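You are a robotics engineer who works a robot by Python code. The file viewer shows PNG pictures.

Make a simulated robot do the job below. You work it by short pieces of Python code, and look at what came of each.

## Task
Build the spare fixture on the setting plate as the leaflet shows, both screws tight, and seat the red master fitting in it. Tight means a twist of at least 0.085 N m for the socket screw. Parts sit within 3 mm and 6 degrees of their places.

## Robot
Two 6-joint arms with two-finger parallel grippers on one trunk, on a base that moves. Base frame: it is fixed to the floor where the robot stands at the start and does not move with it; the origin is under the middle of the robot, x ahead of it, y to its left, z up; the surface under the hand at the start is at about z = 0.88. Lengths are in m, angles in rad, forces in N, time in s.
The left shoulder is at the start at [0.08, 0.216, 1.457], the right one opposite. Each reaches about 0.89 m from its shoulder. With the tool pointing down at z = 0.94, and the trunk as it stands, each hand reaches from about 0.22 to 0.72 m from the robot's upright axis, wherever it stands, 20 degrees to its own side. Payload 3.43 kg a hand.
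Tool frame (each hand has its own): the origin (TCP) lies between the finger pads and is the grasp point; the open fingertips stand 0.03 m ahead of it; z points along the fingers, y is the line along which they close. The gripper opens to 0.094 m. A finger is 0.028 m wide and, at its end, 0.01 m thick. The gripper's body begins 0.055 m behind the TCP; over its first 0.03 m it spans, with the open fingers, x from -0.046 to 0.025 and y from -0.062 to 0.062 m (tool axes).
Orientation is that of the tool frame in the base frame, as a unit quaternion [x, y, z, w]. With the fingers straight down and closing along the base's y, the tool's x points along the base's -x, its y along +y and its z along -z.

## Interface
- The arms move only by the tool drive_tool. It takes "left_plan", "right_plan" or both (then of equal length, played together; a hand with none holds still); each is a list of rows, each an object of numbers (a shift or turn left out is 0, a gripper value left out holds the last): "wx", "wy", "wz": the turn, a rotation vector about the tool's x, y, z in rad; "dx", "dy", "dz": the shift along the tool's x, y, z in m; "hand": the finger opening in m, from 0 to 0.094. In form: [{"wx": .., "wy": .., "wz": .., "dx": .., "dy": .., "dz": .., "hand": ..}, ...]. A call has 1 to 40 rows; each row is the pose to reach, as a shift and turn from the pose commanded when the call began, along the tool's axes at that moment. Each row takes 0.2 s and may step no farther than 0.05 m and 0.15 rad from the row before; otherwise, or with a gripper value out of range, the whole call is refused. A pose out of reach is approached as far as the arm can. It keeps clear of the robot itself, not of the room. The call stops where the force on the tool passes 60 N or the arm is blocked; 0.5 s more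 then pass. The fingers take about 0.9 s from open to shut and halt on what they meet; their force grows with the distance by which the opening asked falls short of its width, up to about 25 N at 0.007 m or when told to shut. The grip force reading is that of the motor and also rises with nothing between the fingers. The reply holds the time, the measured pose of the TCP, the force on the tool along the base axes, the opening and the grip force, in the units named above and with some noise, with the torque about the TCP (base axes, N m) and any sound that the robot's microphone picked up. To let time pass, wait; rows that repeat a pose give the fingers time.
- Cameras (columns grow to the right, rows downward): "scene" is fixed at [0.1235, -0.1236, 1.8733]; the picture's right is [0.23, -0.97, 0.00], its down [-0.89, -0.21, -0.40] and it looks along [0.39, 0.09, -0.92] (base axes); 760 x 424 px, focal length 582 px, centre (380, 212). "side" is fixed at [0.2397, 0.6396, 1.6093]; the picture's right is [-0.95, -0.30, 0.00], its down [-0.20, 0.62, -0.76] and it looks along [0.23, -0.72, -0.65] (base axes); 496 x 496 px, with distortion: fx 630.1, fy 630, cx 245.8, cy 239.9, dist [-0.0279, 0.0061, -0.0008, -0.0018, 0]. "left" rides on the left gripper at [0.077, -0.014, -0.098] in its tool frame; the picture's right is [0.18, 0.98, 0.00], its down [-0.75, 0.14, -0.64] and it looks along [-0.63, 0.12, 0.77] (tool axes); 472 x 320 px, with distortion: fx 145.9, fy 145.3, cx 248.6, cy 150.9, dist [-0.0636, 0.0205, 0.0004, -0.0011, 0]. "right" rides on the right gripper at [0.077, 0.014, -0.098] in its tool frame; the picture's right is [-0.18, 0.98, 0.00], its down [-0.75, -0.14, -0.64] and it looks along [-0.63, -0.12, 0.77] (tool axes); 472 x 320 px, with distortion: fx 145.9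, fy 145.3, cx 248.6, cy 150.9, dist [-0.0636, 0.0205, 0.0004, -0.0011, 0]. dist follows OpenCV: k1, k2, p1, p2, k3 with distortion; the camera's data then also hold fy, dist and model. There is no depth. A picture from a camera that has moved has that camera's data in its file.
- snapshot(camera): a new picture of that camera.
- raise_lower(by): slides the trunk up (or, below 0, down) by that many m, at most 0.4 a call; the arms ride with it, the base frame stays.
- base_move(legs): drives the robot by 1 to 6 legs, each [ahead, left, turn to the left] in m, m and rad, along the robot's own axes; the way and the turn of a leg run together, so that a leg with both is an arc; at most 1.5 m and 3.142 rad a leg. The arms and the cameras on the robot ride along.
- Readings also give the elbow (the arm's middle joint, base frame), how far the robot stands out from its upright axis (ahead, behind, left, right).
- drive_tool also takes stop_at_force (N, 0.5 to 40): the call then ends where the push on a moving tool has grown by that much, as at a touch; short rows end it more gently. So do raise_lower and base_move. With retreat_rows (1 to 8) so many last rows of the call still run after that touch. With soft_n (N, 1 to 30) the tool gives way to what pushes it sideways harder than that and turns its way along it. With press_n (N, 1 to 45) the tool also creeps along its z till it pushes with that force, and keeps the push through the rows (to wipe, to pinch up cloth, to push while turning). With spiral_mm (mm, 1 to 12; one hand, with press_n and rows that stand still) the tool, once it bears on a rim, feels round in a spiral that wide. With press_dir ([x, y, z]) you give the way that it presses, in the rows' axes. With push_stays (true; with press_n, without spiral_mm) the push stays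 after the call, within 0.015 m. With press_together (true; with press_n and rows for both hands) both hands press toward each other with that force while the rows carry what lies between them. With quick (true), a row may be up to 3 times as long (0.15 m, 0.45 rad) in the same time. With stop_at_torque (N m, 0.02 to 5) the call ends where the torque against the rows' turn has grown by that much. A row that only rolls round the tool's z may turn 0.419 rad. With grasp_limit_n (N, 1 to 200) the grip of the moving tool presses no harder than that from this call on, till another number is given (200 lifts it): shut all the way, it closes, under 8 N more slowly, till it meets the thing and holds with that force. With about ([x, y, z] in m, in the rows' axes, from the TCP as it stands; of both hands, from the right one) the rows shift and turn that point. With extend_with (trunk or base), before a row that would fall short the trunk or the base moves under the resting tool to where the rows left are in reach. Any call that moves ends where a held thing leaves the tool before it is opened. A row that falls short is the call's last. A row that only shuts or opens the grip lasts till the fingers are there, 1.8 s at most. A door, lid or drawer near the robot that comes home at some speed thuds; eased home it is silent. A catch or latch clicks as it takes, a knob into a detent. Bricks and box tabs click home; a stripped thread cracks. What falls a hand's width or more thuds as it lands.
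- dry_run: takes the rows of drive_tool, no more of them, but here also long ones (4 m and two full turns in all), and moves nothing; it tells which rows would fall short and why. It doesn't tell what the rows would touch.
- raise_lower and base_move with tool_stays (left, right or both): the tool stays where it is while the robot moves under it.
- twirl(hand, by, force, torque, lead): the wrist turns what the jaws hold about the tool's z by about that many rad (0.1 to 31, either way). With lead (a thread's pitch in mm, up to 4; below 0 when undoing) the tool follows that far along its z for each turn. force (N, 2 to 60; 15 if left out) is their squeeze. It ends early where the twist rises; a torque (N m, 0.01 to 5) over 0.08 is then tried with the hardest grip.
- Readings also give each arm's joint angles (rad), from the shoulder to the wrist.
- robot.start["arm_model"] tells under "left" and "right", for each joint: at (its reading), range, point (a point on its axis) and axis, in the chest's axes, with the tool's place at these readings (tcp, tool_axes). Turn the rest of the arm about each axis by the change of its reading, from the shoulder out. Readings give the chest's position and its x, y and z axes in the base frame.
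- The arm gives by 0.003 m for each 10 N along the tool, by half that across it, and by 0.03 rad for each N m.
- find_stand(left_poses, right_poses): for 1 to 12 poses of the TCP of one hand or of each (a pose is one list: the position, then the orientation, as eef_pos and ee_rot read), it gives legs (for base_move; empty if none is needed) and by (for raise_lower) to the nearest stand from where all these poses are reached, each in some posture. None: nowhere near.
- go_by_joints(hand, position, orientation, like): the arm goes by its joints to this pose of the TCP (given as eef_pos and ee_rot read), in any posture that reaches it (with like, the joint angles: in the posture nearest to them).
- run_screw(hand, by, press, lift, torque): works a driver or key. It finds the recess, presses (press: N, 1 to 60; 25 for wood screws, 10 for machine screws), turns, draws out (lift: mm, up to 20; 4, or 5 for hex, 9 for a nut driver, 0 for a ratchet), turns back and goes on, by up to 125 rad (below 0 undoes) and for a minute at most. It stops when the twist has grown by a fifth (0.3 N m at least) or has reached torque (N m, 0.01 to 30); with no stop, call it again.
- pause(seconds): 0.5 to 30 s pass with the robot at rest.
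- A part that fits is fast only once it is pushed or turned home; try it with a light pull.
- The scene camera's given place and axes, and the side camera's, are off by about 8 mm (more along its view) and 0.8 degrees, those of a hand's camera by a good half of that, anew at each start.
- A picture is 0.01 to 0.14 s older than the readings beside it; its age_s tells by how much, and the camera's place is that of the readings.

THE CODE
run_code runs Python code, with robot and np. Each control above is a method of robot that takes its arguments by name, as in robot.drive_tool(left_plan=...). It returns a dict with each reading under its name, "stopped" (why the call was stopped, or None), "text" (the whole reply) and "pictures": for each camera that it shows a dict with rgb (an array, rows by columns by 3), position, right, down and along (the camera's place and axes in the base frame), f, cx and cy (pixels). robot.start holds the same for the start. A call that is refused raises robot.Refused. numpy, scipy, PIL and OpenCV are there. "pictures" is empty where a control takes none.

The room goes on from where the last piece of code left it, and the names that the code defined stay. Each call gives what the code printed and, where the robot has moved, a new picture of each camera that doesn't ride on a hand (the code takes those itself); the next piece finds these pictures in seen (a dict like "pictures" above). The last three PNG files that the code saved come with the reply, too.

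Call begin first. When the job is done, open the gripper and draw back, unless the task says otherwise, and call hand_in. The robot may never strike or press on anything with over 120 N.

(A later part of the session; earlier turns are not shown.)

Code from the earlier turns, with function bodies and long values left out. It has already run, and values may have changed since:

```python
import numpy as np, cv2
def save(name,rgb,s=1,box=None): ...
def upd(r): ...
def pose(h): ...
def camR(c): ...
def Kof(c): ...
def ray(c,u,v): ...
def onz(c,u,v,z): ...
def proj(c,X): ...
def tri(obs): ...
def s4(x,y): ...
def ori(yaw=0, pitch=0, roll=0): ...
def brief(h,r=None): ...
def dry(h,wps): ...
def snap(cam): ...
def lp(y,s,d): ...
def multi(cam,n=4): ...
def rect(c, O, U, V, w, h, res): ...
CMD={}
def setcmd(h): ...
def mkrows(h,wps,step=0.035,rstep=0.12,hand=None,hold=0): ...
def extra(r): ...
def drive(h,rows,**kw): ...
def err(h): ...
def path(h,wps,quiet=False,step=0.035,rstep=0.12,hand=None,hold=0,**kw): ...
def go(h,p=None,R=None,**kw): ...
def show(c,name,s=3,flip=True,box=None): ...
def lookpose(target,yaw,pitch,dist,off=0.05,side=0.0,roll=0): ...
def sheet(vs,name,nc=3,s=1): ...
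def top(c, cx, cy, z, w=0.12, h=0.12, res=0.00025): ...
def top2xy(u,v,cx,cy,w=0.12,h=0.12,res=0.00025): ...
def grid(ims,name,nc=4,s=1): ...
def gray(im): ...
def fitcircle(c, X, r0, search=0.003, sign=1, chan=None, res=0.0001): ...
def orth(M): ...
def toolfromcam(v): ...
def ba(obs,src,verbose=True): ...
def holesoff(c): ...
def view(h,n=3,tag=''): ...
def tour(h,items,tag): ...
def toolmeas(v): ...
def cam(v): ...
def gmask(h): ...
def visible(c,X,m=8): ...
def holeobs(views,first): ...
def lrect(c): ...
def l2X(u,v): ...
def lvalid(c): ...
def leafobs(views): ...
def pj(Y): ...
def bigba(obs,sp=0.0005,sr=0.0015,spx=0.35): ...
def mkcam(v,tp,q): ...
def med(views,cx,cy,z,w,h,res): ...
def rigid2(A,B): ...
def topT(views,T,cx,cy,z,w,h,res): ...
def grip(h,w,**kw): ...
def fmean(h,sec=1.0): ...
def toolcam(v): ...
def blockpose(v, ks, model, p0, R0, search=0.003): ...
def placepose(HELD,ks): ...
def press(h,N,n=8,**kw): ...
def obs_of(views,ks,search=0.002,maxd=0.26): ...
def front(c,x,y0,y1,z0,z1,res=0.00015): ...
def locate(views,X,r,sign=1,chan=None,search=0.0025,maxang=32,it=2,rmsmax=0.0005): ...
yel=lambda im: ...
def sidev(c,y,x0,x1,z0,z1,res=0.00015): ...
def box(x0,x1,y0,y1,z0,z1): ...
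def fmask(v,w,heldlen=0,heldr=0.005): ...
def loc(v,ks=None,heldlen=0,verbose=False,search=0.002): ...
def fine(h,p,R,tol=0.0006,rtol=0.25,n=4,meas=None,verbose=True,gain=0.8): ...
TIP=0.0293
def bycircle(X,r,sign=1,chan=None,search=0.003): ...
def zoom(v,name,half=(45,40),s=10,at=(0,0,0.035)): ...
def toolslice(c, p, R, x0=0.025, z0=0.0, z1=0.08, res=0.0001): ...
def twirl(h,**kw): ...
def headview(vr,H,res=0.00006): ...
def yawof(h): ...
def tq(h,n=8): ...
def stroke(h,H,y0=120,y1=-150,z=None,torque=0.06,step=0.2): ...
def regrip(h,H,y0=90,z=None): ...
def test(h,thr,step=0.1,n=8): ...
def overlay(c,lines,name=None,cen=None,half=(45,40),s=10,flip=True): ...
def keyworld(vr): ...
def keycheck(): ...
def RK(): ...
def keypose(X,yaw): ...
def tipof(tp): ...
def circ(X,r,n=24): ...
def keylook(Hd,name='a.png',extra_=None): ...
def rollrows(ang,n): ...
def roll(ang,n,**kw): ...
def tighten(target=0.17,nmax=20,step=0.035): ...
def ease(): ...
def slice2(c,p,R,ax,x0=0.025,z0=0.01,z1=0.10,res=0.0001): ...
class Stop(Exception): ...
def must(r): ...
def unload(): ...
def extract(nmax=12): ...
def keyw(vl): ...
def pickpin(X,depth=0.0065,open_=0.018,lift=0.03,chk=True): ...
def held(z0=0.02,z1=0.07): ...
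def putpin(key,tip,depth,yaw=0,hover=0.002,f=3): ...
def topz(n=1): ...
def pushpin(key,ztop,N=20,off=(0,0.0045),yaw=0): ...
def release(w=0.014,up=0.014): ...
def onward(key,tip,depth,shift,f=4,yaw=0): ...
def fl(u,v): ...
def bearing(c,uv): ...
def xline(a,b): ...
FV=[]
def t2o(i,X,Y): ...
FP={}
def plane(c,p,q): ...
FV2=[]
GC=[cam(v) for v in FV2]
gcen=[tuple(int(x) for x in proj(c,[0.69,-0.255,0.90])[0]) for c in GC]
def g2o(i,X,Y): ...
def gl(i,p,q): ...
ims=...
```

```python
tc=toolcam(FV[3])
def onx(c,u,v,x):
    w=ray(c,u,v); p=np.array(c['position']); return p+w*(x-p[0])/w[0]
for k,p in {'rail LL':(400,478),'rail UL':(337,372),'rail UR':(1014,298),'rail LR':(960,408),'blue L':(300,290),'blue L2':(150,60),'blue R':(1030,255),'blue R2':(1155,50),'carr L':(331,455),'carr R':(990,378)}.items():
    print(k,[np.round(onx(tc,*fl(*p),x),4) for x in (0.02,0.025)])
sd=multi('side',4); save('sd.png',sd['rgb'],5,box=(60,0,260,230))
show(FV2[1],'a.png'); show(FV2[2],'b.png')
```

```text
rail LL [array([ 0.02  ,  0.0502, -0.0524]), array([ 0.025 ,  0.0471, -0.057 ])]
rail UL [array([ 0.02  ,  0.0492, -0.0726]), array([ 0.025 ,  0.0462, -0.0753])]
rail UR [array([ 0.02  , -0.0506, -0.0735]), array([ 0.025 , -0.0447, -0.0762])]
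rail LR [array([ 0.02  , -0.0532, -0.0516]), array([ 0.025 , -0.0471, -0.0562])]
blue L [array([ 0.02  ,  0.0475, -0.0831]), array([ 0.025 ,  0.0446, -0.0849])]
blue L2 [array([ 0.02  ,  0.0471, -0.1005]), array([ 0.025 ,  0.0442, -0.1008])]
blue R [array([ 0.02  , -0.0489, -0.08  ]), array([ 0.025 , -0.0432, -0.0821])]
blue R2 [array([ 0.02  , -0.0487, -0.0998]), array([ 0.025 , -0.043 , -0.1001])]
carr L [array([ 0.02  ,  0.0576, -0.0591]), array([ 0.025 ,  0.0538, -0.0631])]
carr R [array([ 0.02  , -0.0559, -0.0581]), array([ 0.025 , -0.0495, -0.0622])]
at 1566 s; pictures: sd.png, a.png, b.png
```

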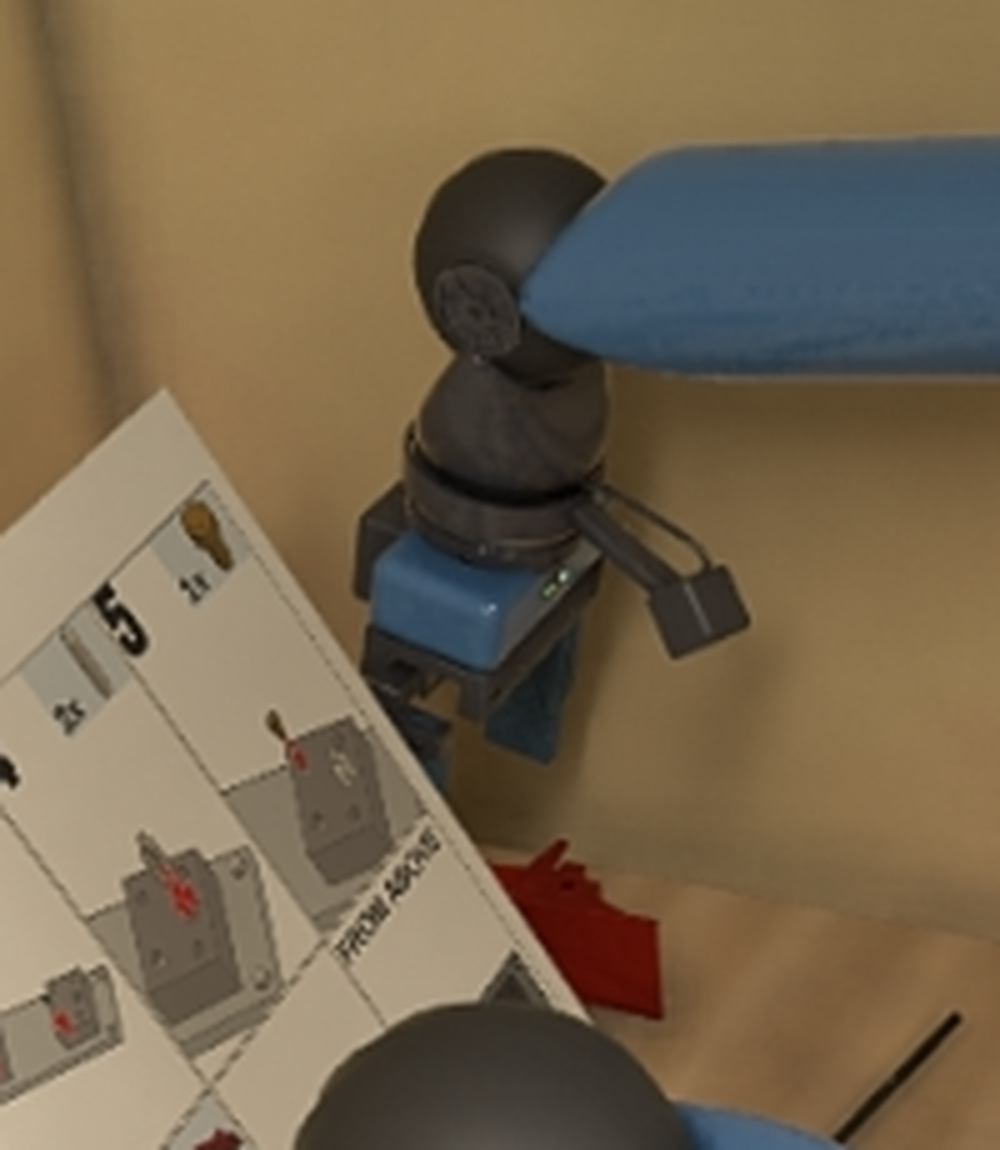

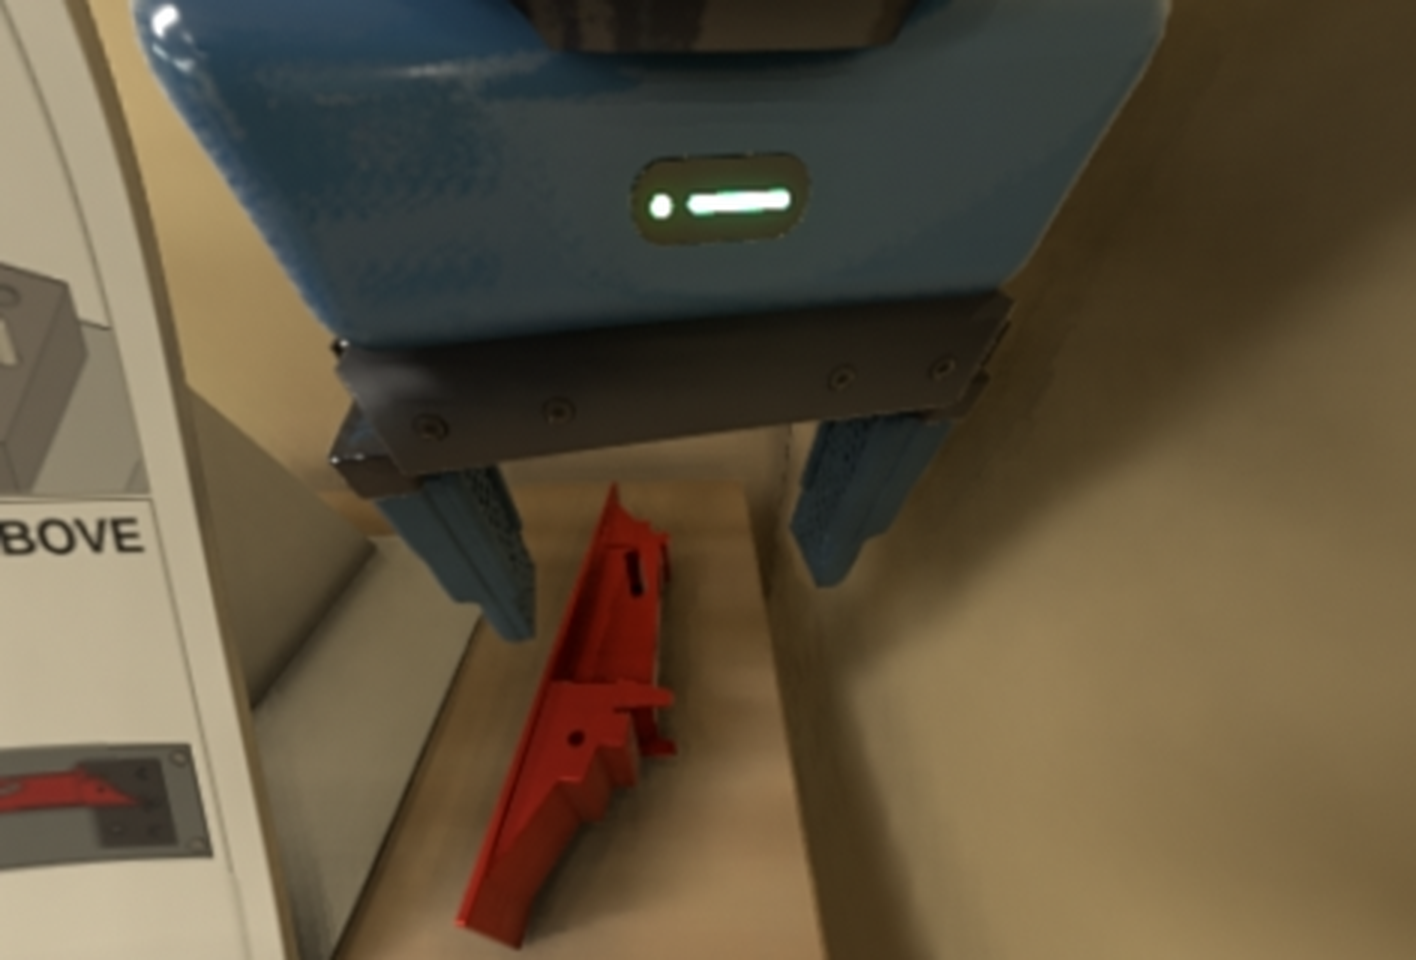

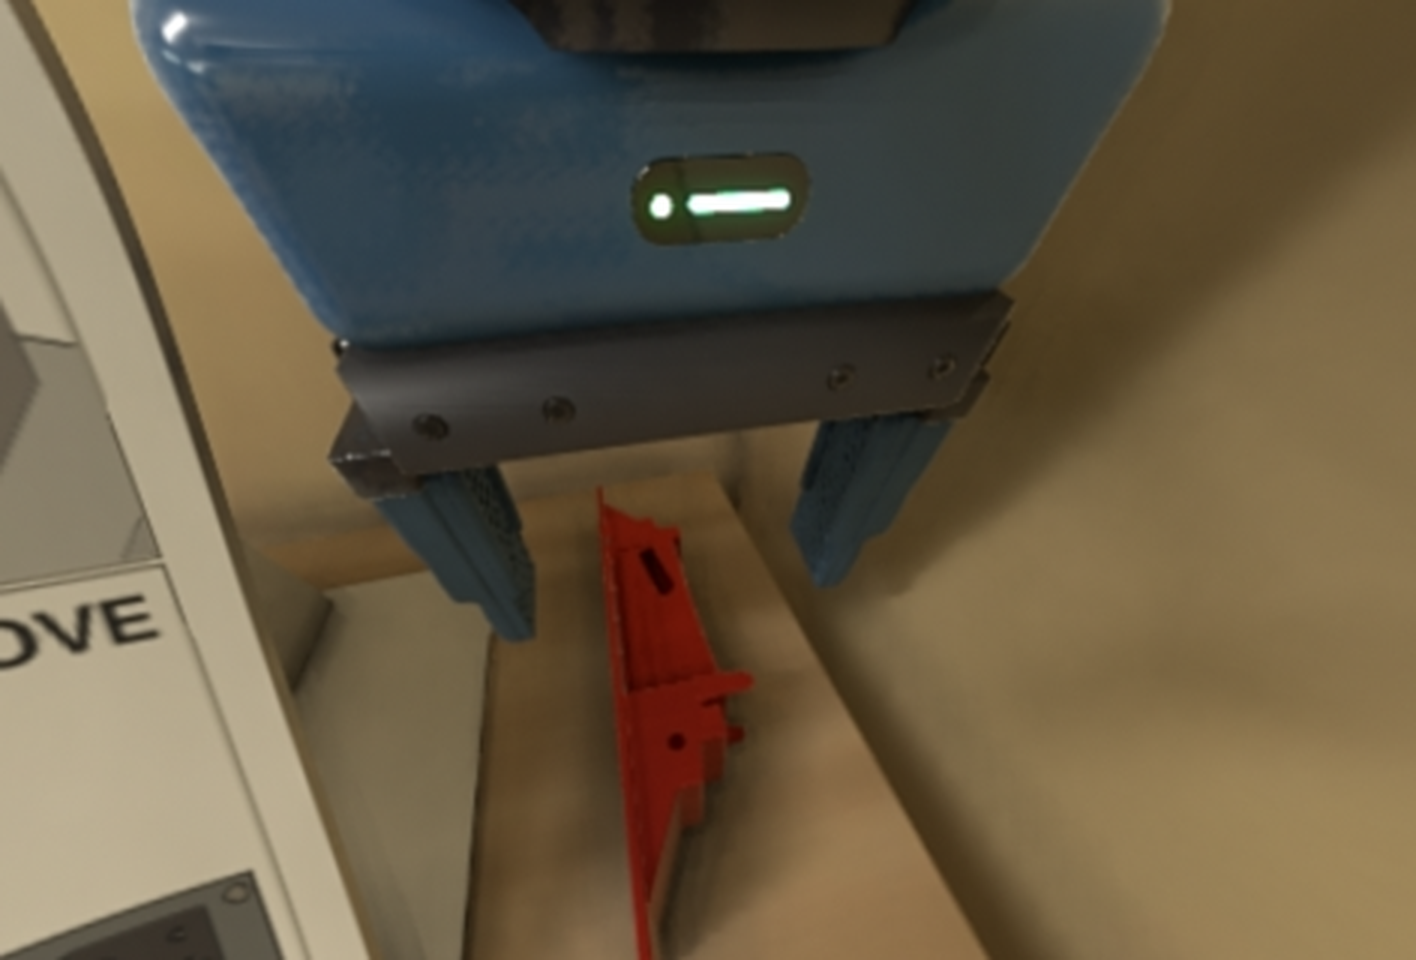

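```python
def pl(c,p,q):
    n=np.cross(ray(c,*fl(*p)),ray(c,*fl(*q))); n/=np.linalg.norm(n); return n,n@np.array(c['position'])
n1,d1=pl(GC[1],(122,150),(270,860)); n2,d2=pl(GC[2],(112,195),(335,860))
for z in (0.9,0.95,1.0,1.05): print(z,np.round(np.linalg.solve([n1,n2,[0,0,1]],[d1,d2,z]),4))
must(go('right',[0.68,-0.262,0.985],ori(-3.3,10),hand=0.06,quiet=True))
r=upd(robot.raise_lower(by=-0.048,tool_stays='right')); print(r['stopped'],extra(r)); setcmd('left'); setcmd('right'); brief('left'); brief('right')
for pt in (0,5,8):
    print(pt,dry('right',[([0.692,-0.2348,0.975],ori(-3.3,pt)),([0.692,-0.2348,0.93],ori(-3.3,pt))]))
```

```text
0.9 [ 0.615  -0.1714  0.9   ]
0.95 [ 0.6431 -0.1724  0.95  ]
1.0 [ 0.6713 -0.1733  1.    ]
1.05 [ 0.6994 -0.1742  1.05  ]
None []
t=1568.3 left p=[0.4581 0.2502 0.981 ] z=[ 0.0899 -0.004  -0.9959] yaw=0.0 F=[0.5, 0.6, -0.5] T=[-0.03, 0.04, -0.03] w=0.0942 gf=0.0 stop=None
t=1568.3 right p=[ 0.6779 -0.2639  0.9848] z=[ 0.177  -0.0093 -0.9842] yaw=-3.5 F=[-0.3, 0.4, -0.3] T=[0.0, -0.04, 0.03] w=0.0597 gf=0.1 stop=None
0 right hand would fall short: row 2 (row 2: the arm is stretched; short by 0.016 m and 0.0 rad; the last pose is in reach with the trunk moved by -0.15 m; with extend_with the robot looks for a place from which the rows are in reach)
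5 every row is in reach
8 every row is in reach
at 1568 s; pictures: scene, side
```

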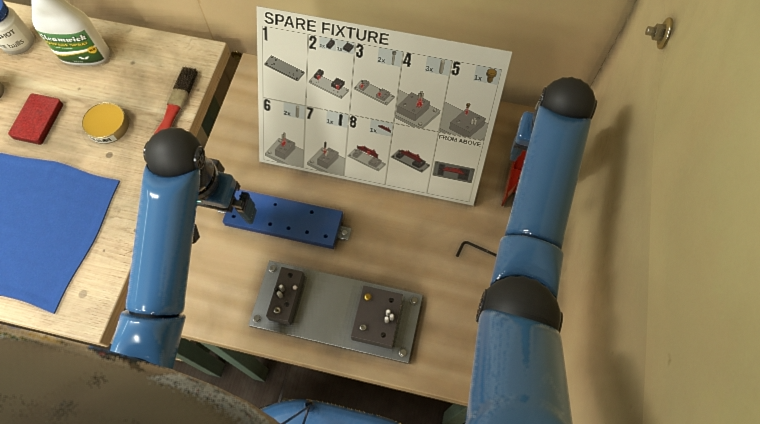

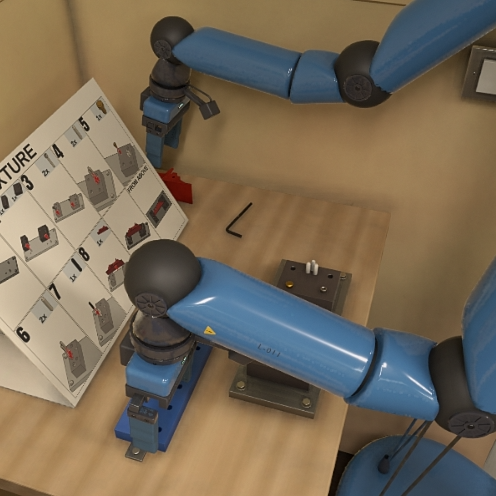

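```python
RG=ori(-3.3,8)
grip('right',0.016)
must(go('right',[0.690,-0.245,0.975],RG,stop_at_force=4))
must(go('right',[0.692,-0.2348,0.96],RG,stop_at_force=3))
v=fine('right',[0.692,-0.2348,0.96],RG,tol=0.0006,n=3)
v=view('right',4,'pre'); c=cam(v); show(v,'a.png')
overlay(c,[[FP['B'],FP['C']],[FP['A'],FP['B']]],'b.png',cen=[0.68,-0.24,0.92],half=(50,75),s=7)
```

```text
t=1569.3 right p=[ 0.6784 -0.2641  0.9847] z=[ 0.177  -0.0093 -0.9842] yaw=-3.5 F=[-0.2, 0.0, -0.6] T=[-0.01, -0.02, 0.01] w=0.0152 gf=0.1 stop=None
t=1570.8 right p=[ 0.6899 -0.2436  0.9743] z=[ 0.1354 -0.0122 -0.9907] yaw=-3.5 F=[-0.2, 0.4, 0.0] T=[0.0, -0.03, -0.01] w=0.0152 gf=0.1 stop=None
     err mm/deg [-0.1  1.4 -0.7] [-0.2   0.2  -0.28]
t=1572.1 right p=[ 0.6933 -0.2348  0.9607] z=[ 0.1393 -0.0143 -0.9901] yaw=-3.5 F=[0.0, -0.1, 0.0] T=[-0.01, -0.01, -0.02] w=0.0152 gf=0.0 stop=None
     err mm/deg [1.3 0.  0.7] [-0.32 -0.02 -0.28]
  fine [-0.83 -1.13  1.01] [-0.25  0.05 -0.26] 
  fine [ 0.5   0.96 -2.08] [0.35 0.32 0.25] 
  fine [ 0.7  -0.01  0.48] [-0.09 -0.28 -0.16] 
  fine [-0.04  0.25 -0.46] [-0.03 -0.04  0.06]
at 1576 s; pictures: scene, side, a.png, b.png
```

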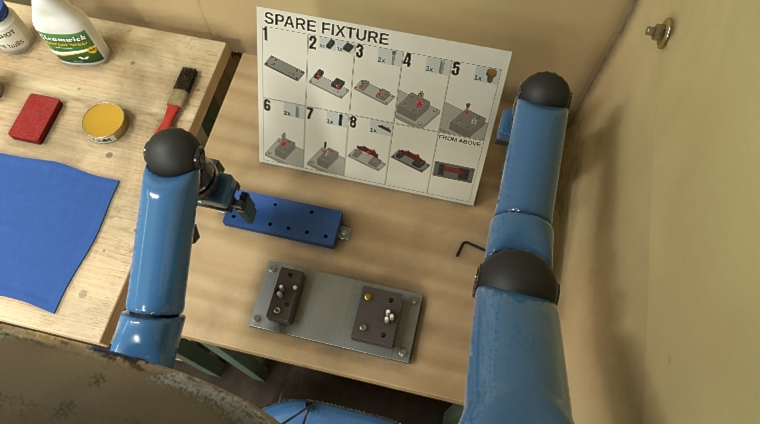

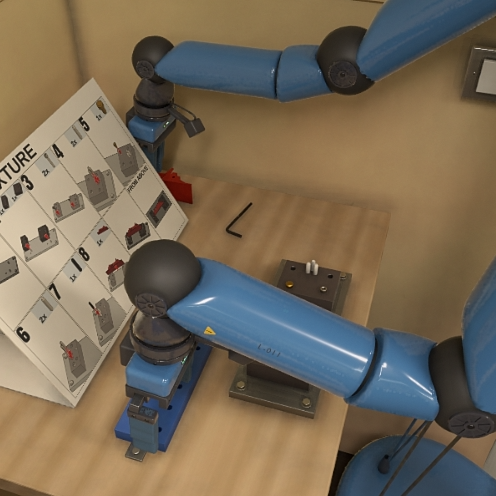

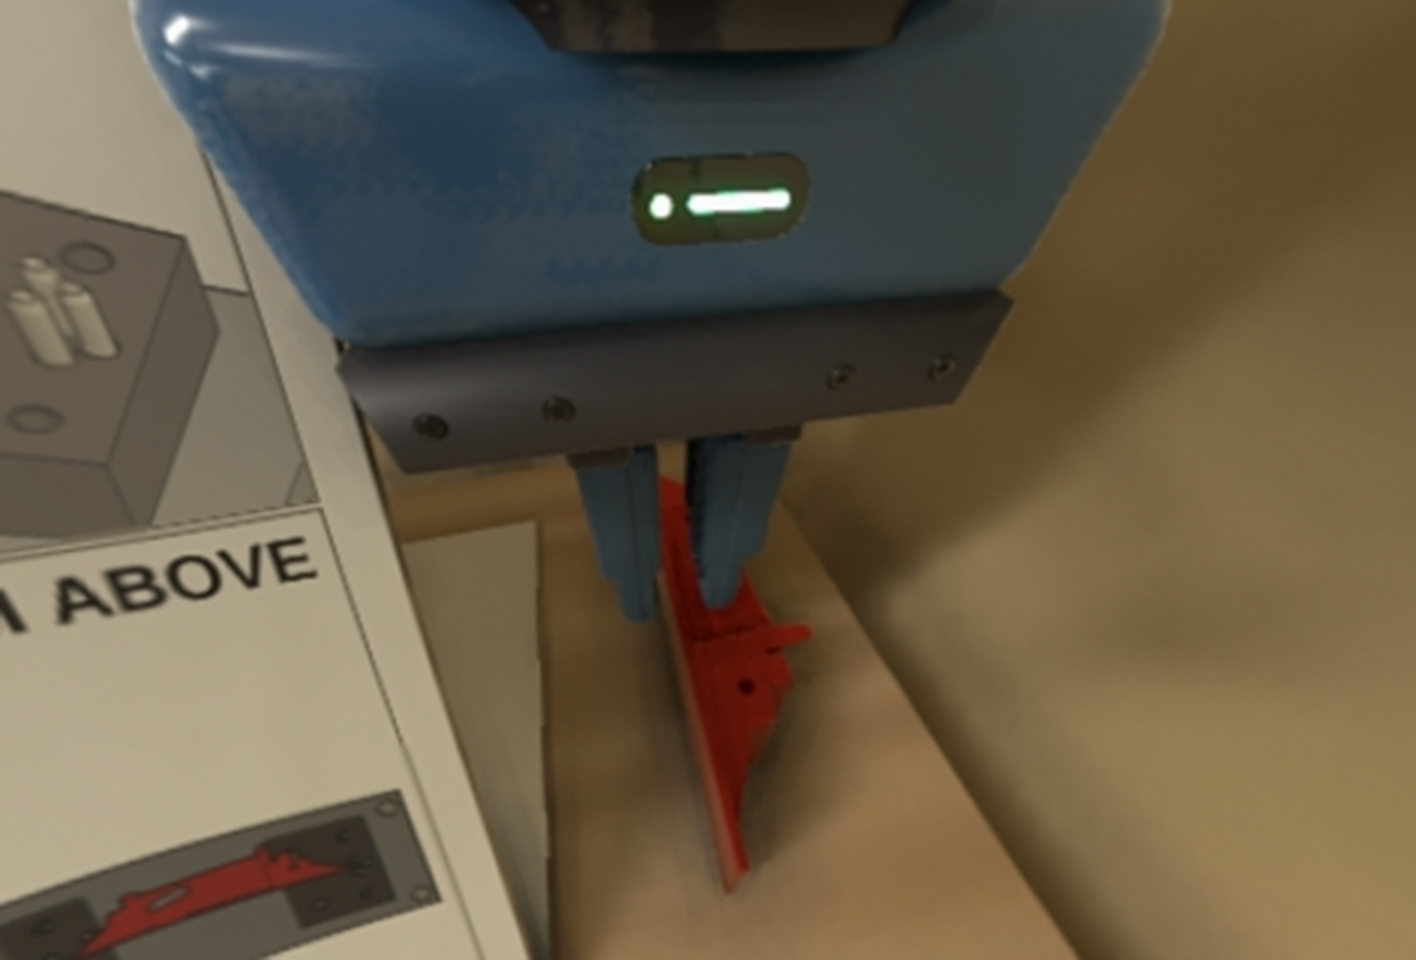

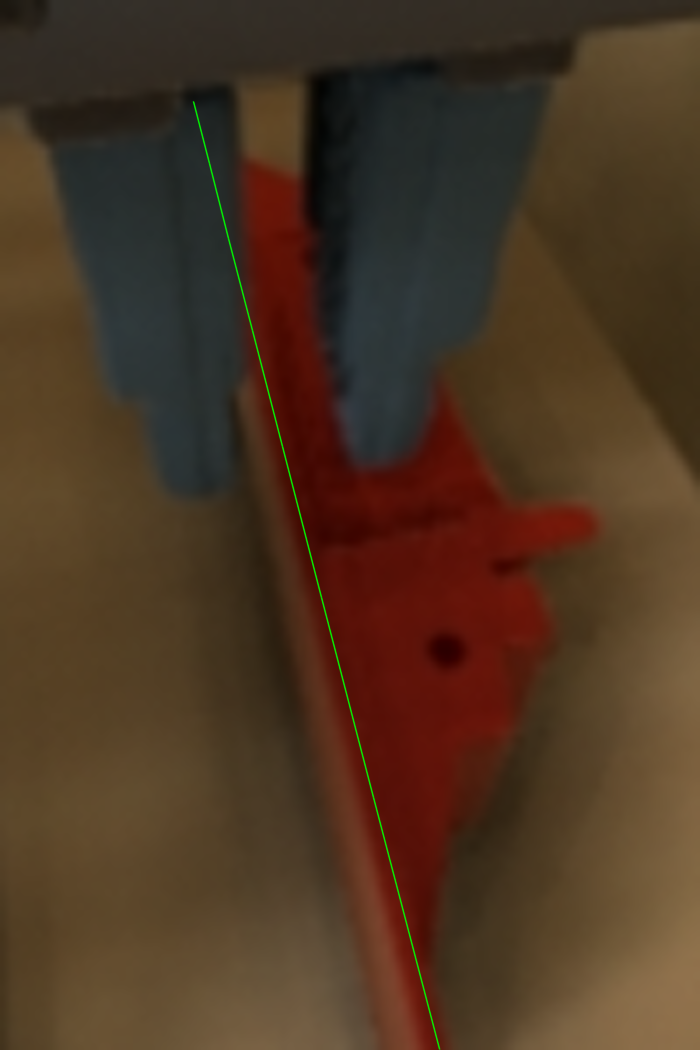

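```python
r=go('right',[0.692,-0.2348,0.926],RG,step=0.002,stop_at_force=2.5)
print(fmean('right'))
v=view('right',4,'down'); show(v,'a.png'); print(toolmeas(v)[0])
```

```text
>> ["stopped in row 11 (right hand): the force on the tool changed by as much as was asked; the commanded pose now lies on the row's line, as far along as the tool got"]
t=1579.1 right p=[ 0.6903 -0.2332  0.9441] z=[ 0.1395 -0.0079 -0.9902] yaw=-3.2 F=[-0.3, 0.5, 0.7] T=[-0.03, 0.01, -0.05] w=0.0152 gf=0.2 stop=stopped in row 11 (right hand): the force on the tool changed by as much as was asked; the commanded pose now lies on the row's line, as far along as the tool got
     err mm/deg [0. 0. 0.] [0. 0. 0.]
(array([0.7, 1. , 1.6]), array([ 0.  ,  0.05, -0.06]))
[ 0.6905 -0.2332  0.9429]
at 1581 s; pictures: scene, side, a.png
```

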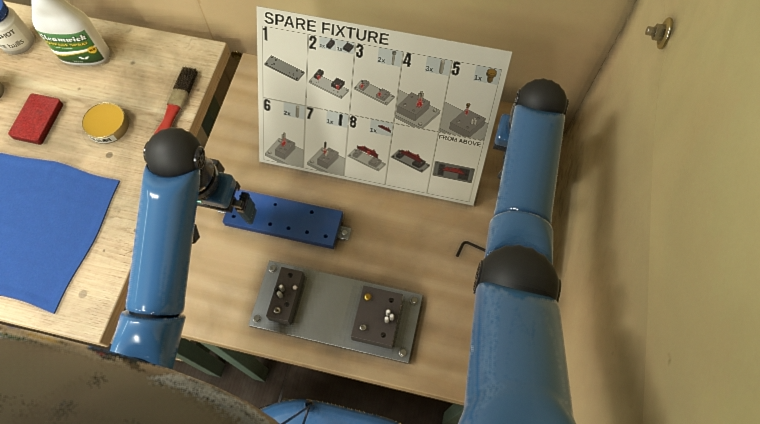

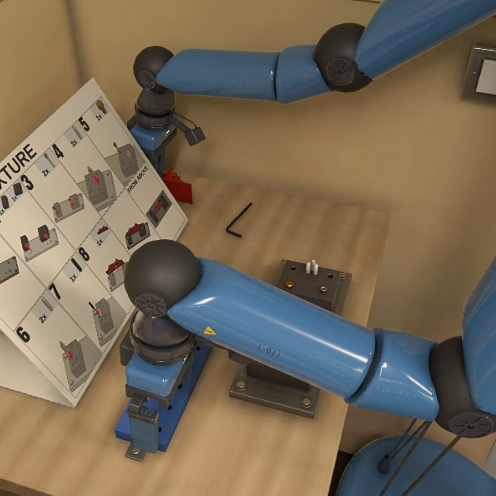

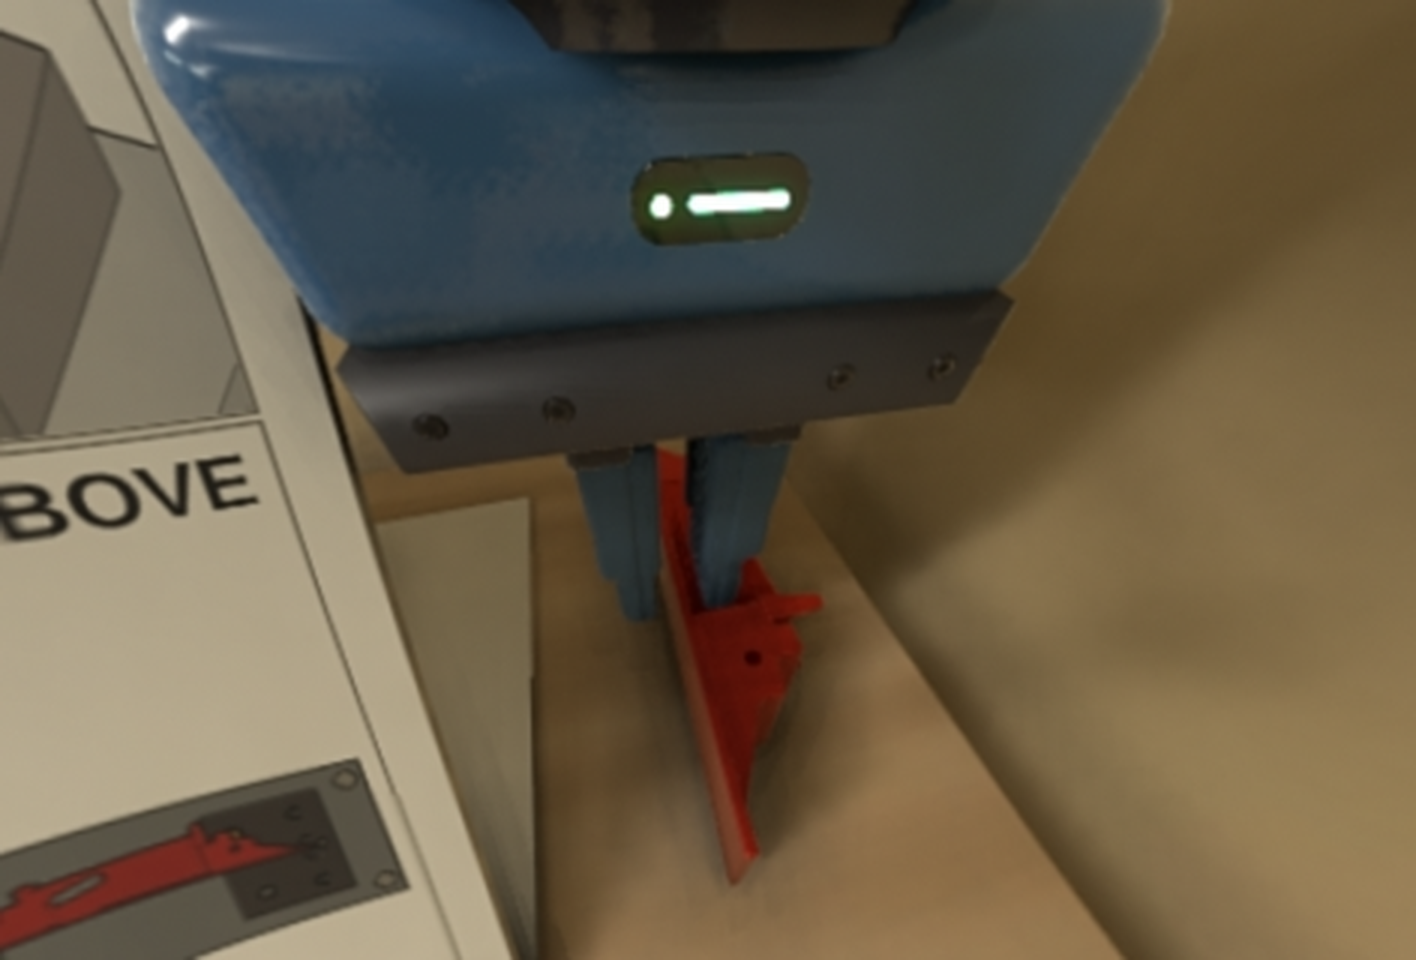

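```python
must(go('right',[0.690,-0.2345,0.962],RG,step=0.01,quiet=True))
RG=ori(-3.3,12)
must(go('right',[0.693,-0.2508,0.962],RG,step=0.01,quiet=True)); grip('right',0.056)
pg=np.array([0.7015,-0.2508,0.887])-RG.apply([0,0,TIP]); print(pg)
print(dry('right',[(pg,RG)]))
v=fine('right',[pg[0],pg[1],0.958],RG,tol=0.0007,n=3)
r=go('right',pg,RG,step=0.003,stop_at_force=2.5)
v=view('right',4,'down'); show(v,'a.png'); print(toolmeas(v)[0],fmean('right'))
```

```text
t=1583.3 right p=[ 0.6952 -0.2511  0.9622] z=[ 0.2028 -0.0095 -0.9792] yaw=-3.1 F=[0.2, 0.7, 0.0] T=[-0.01, 0.01, -0.01] w=0.0557 gf=0.0 stop=None
[ 0.6954 -0.2504  0.9157]
every row is in reach
  fine [-0.84 -1.1   3.58] [0.12 0.31 0.13] 
  fine [-0.34  0.64 -0.39] [-0.24 -0.28 -0.42] 
  fine [ 0.22 -0.19  0.85] [ 0.27 -0.13  0.15] 
  fine [-0.38 -0.26 -0.68] [0.16 0.37 0.07] 
t=1590.0 right p=[ 0.6944 -0.2511  0.9161] z=[ 0.2086 -0.0136 -0.9779] yaw=-3.1 F=[-0.5, -0.6, 1.0] T=[0.04, -0.01, 0.0] w=0.0557 gf=0.0 stop=None
     err mm/deg [-1.02 -0.65  0.44] [-0.13 -0.06  0.17]
[ 0.6948 -0.2507  0.9155] (array([ 0.4, -0.1, -0.6]), array([ 0.02,  0.  , -0.01]))
at 1592 s; pictures: scene, side, a.png
```

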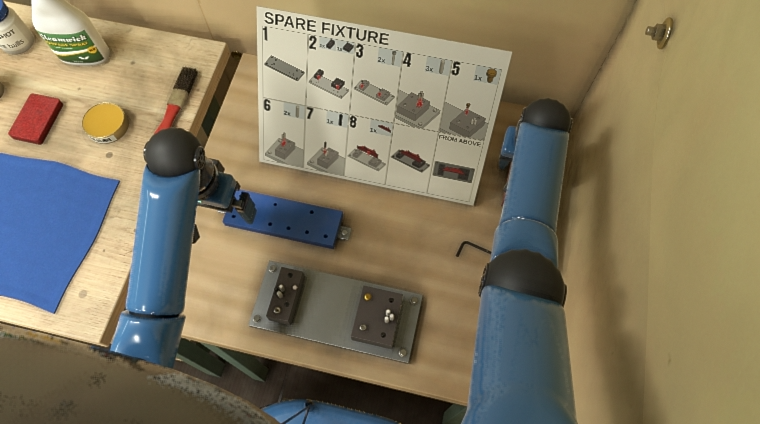

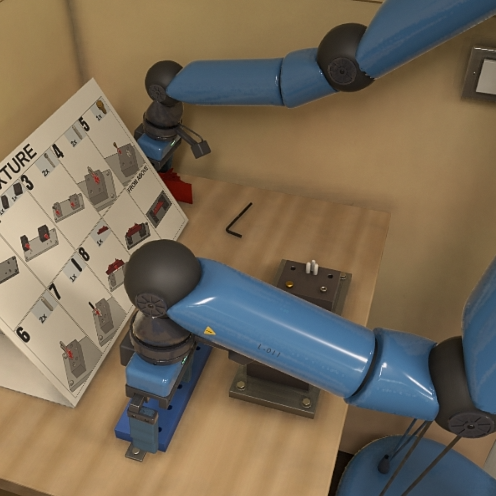

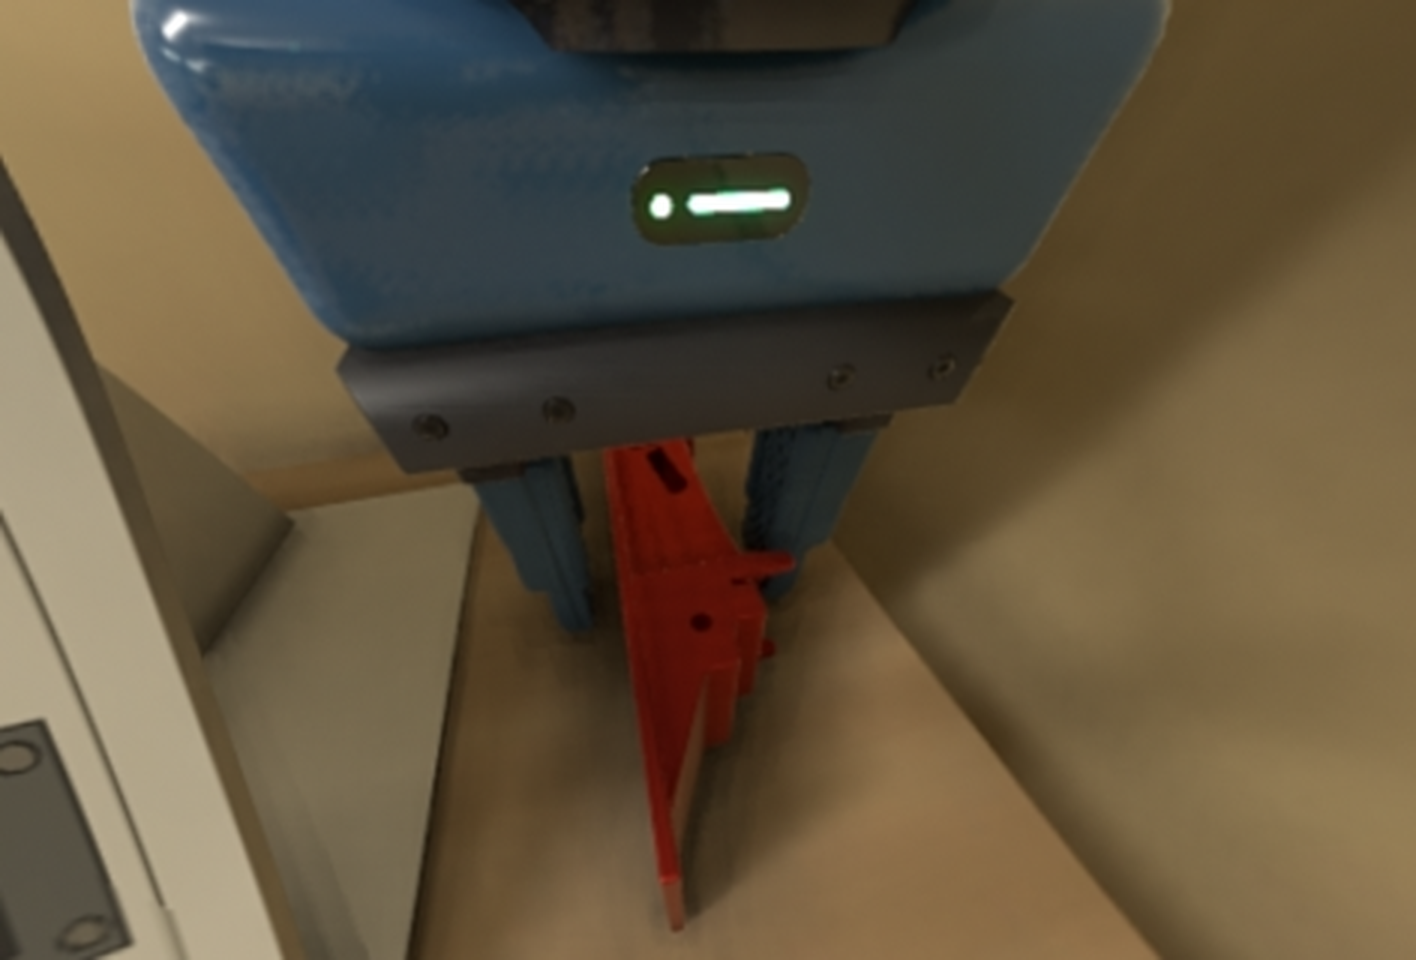

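```python
vb=v
F0,T0=tq('right',4); print(F0,T0)
grip('right',0.0,grasp_limit_n=5)
v=view('right',3,'g1'); print(fmean('right'))
grip('right',0.0,grasp_limit_n=200)
v2=view('right',4,'g2'); print(fmean('right')); vg=v2
grid([np.ascontiguousarray(q['rgb'][0:180,200:300][::-1,::-1]) for q in (vb,v,v2)],'a.png',nc=3,s=6)
```

```text
[-0.1725  0.02    0.1525] [-0.005  0.005  0.015]
t=1595.3 right p=[ 0.6946 -0.2512  0.9166] z=[ 0.2105 -0.0137 -0.9775] yaw=-3.1 F=[-0.6, -0.5, 2.2] T=[-0.03, -0.01, 0.04] w=0.0399 gf=5.9 stop=None
(array([-1.3, -0.6,  1.9]), array([-0.03,  0.03,  0.07]))
t=1598.0 right p=[ 0.6968 -0.2514  0.9168] z=[ 0.2102 -0.0238 -0.9774] yaw=-3.2 F=[1.7, -1.4, 4.0] T=[-0.23, 0.03, 0.03] w=0.0373 gf=24.9 stop=None
(array([ 1., -2.,  4.]), array([-0.18,  0.02,  0.04]))
at 1599 s; pictures: scene, side, a.png
```

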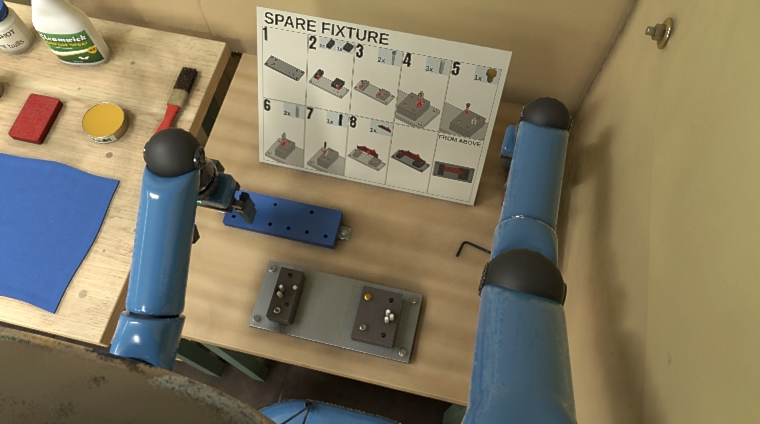

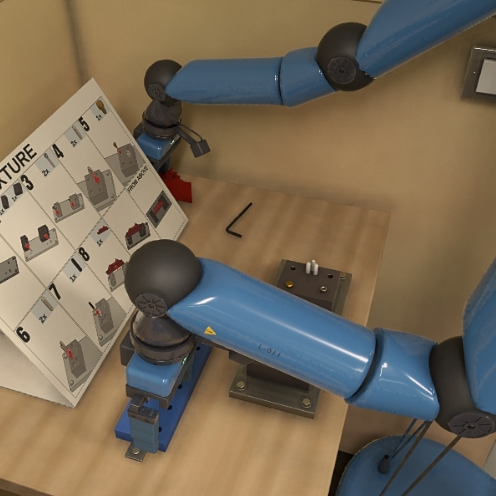

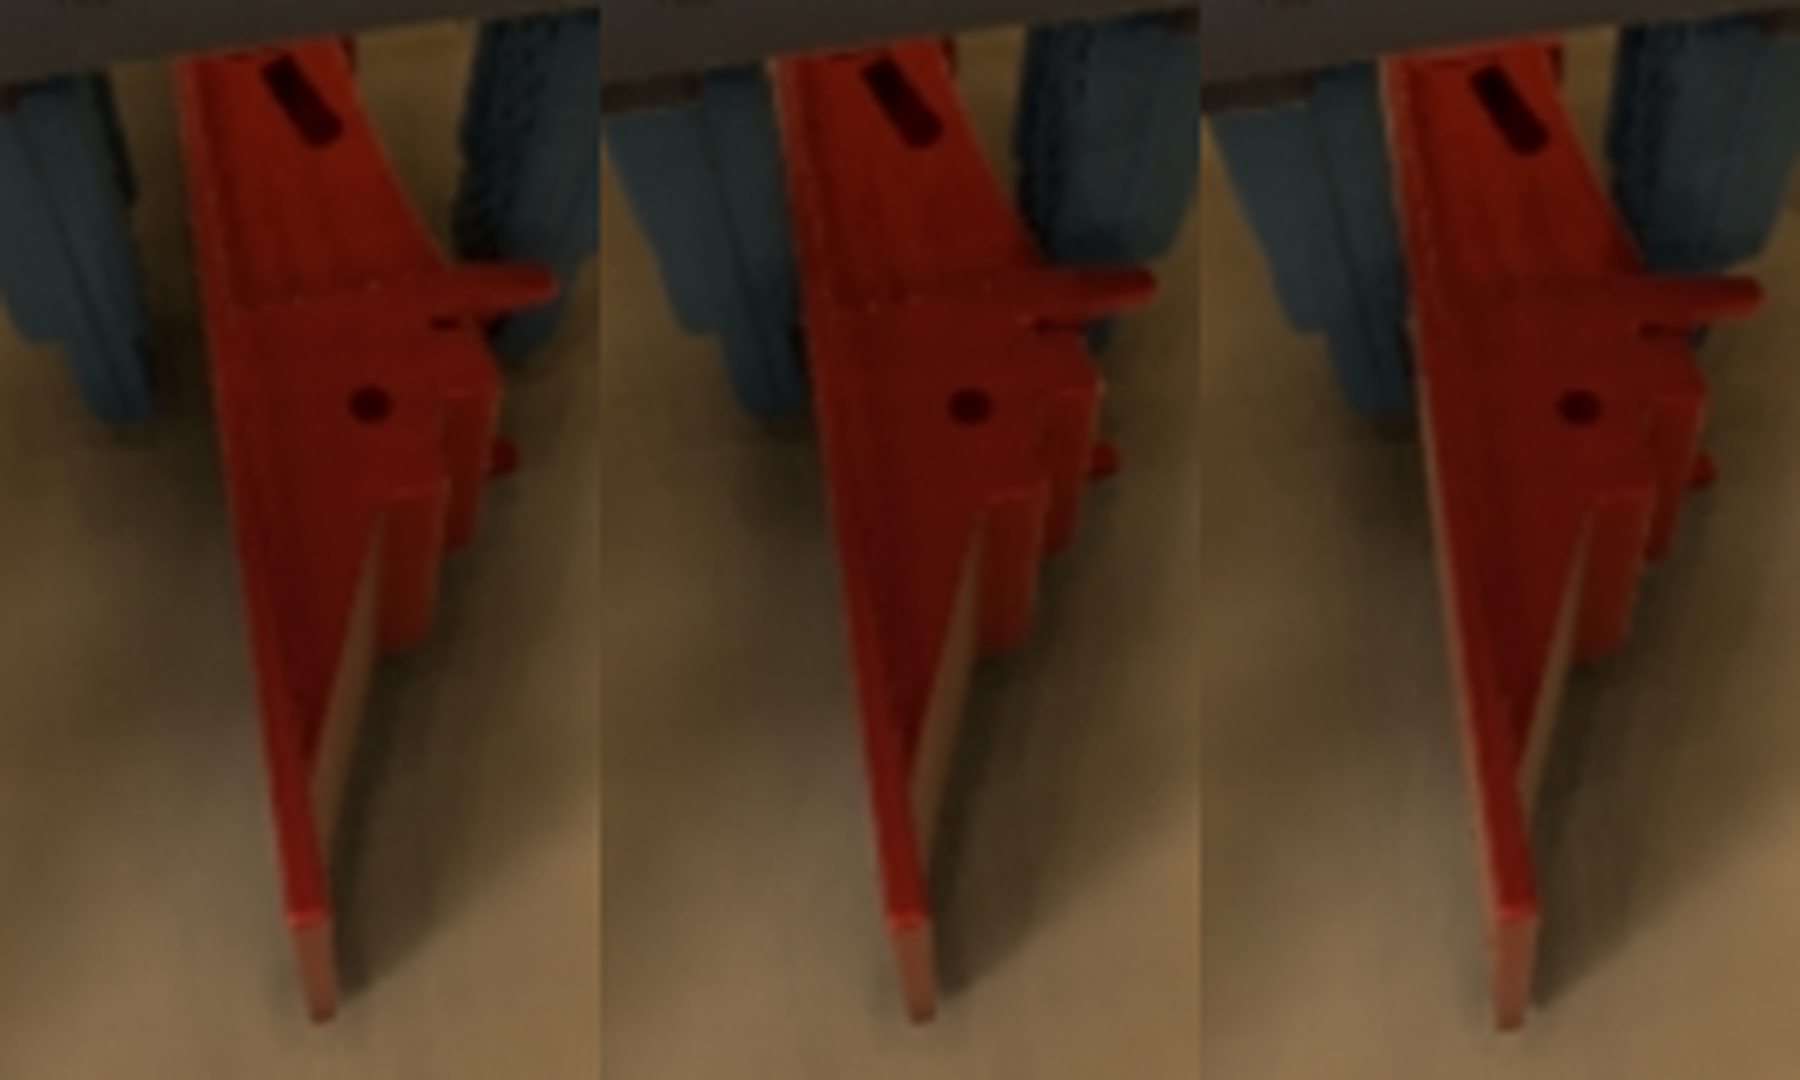

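```python
p0,R0=CMD['right']
must(go('right',p0+[0,0,0.008],R0,step=0.002))
print(tq('right',6)); v3=view('right',4,'g3'); brief('right')
grid([np.ascontiguousarray(q['rgb'][0:180,200:300][::-1,::-1]) for q in (vb,v2,v3)],'a.png',nc=3,s=6)
```

```text
t=1600.7 right p=[ 0.6963 -0.2517  0.9218] z=[ 0.2046 -0.0157 -0.9787] yaw=-3.2 F=[1.3, 0.5, -2.9] T=[0.02, 0.02, 0.0] w=0.0373 gf=24.9 stop=None
     err mm/deg [ 0.88 -1.25 -1.86] [-0.23  0.17  0.05]
(array([-0.1283, -0.075 , -2.9667]), array([-0.0167, -0.0067,  0.0117]))
t=1604.3 right p=[ 0.6965 -0.2517  0.9217] z=[ 0.2065 -0.0158 -0.9783] yaw=-3.2 F=[-0.4, 0.0, -2.3] T=[0.0, -0.01, 0.01] w=0.0373 gf=24.5 stop=None
at 1604 s; pictures: scene, side, a.png
```

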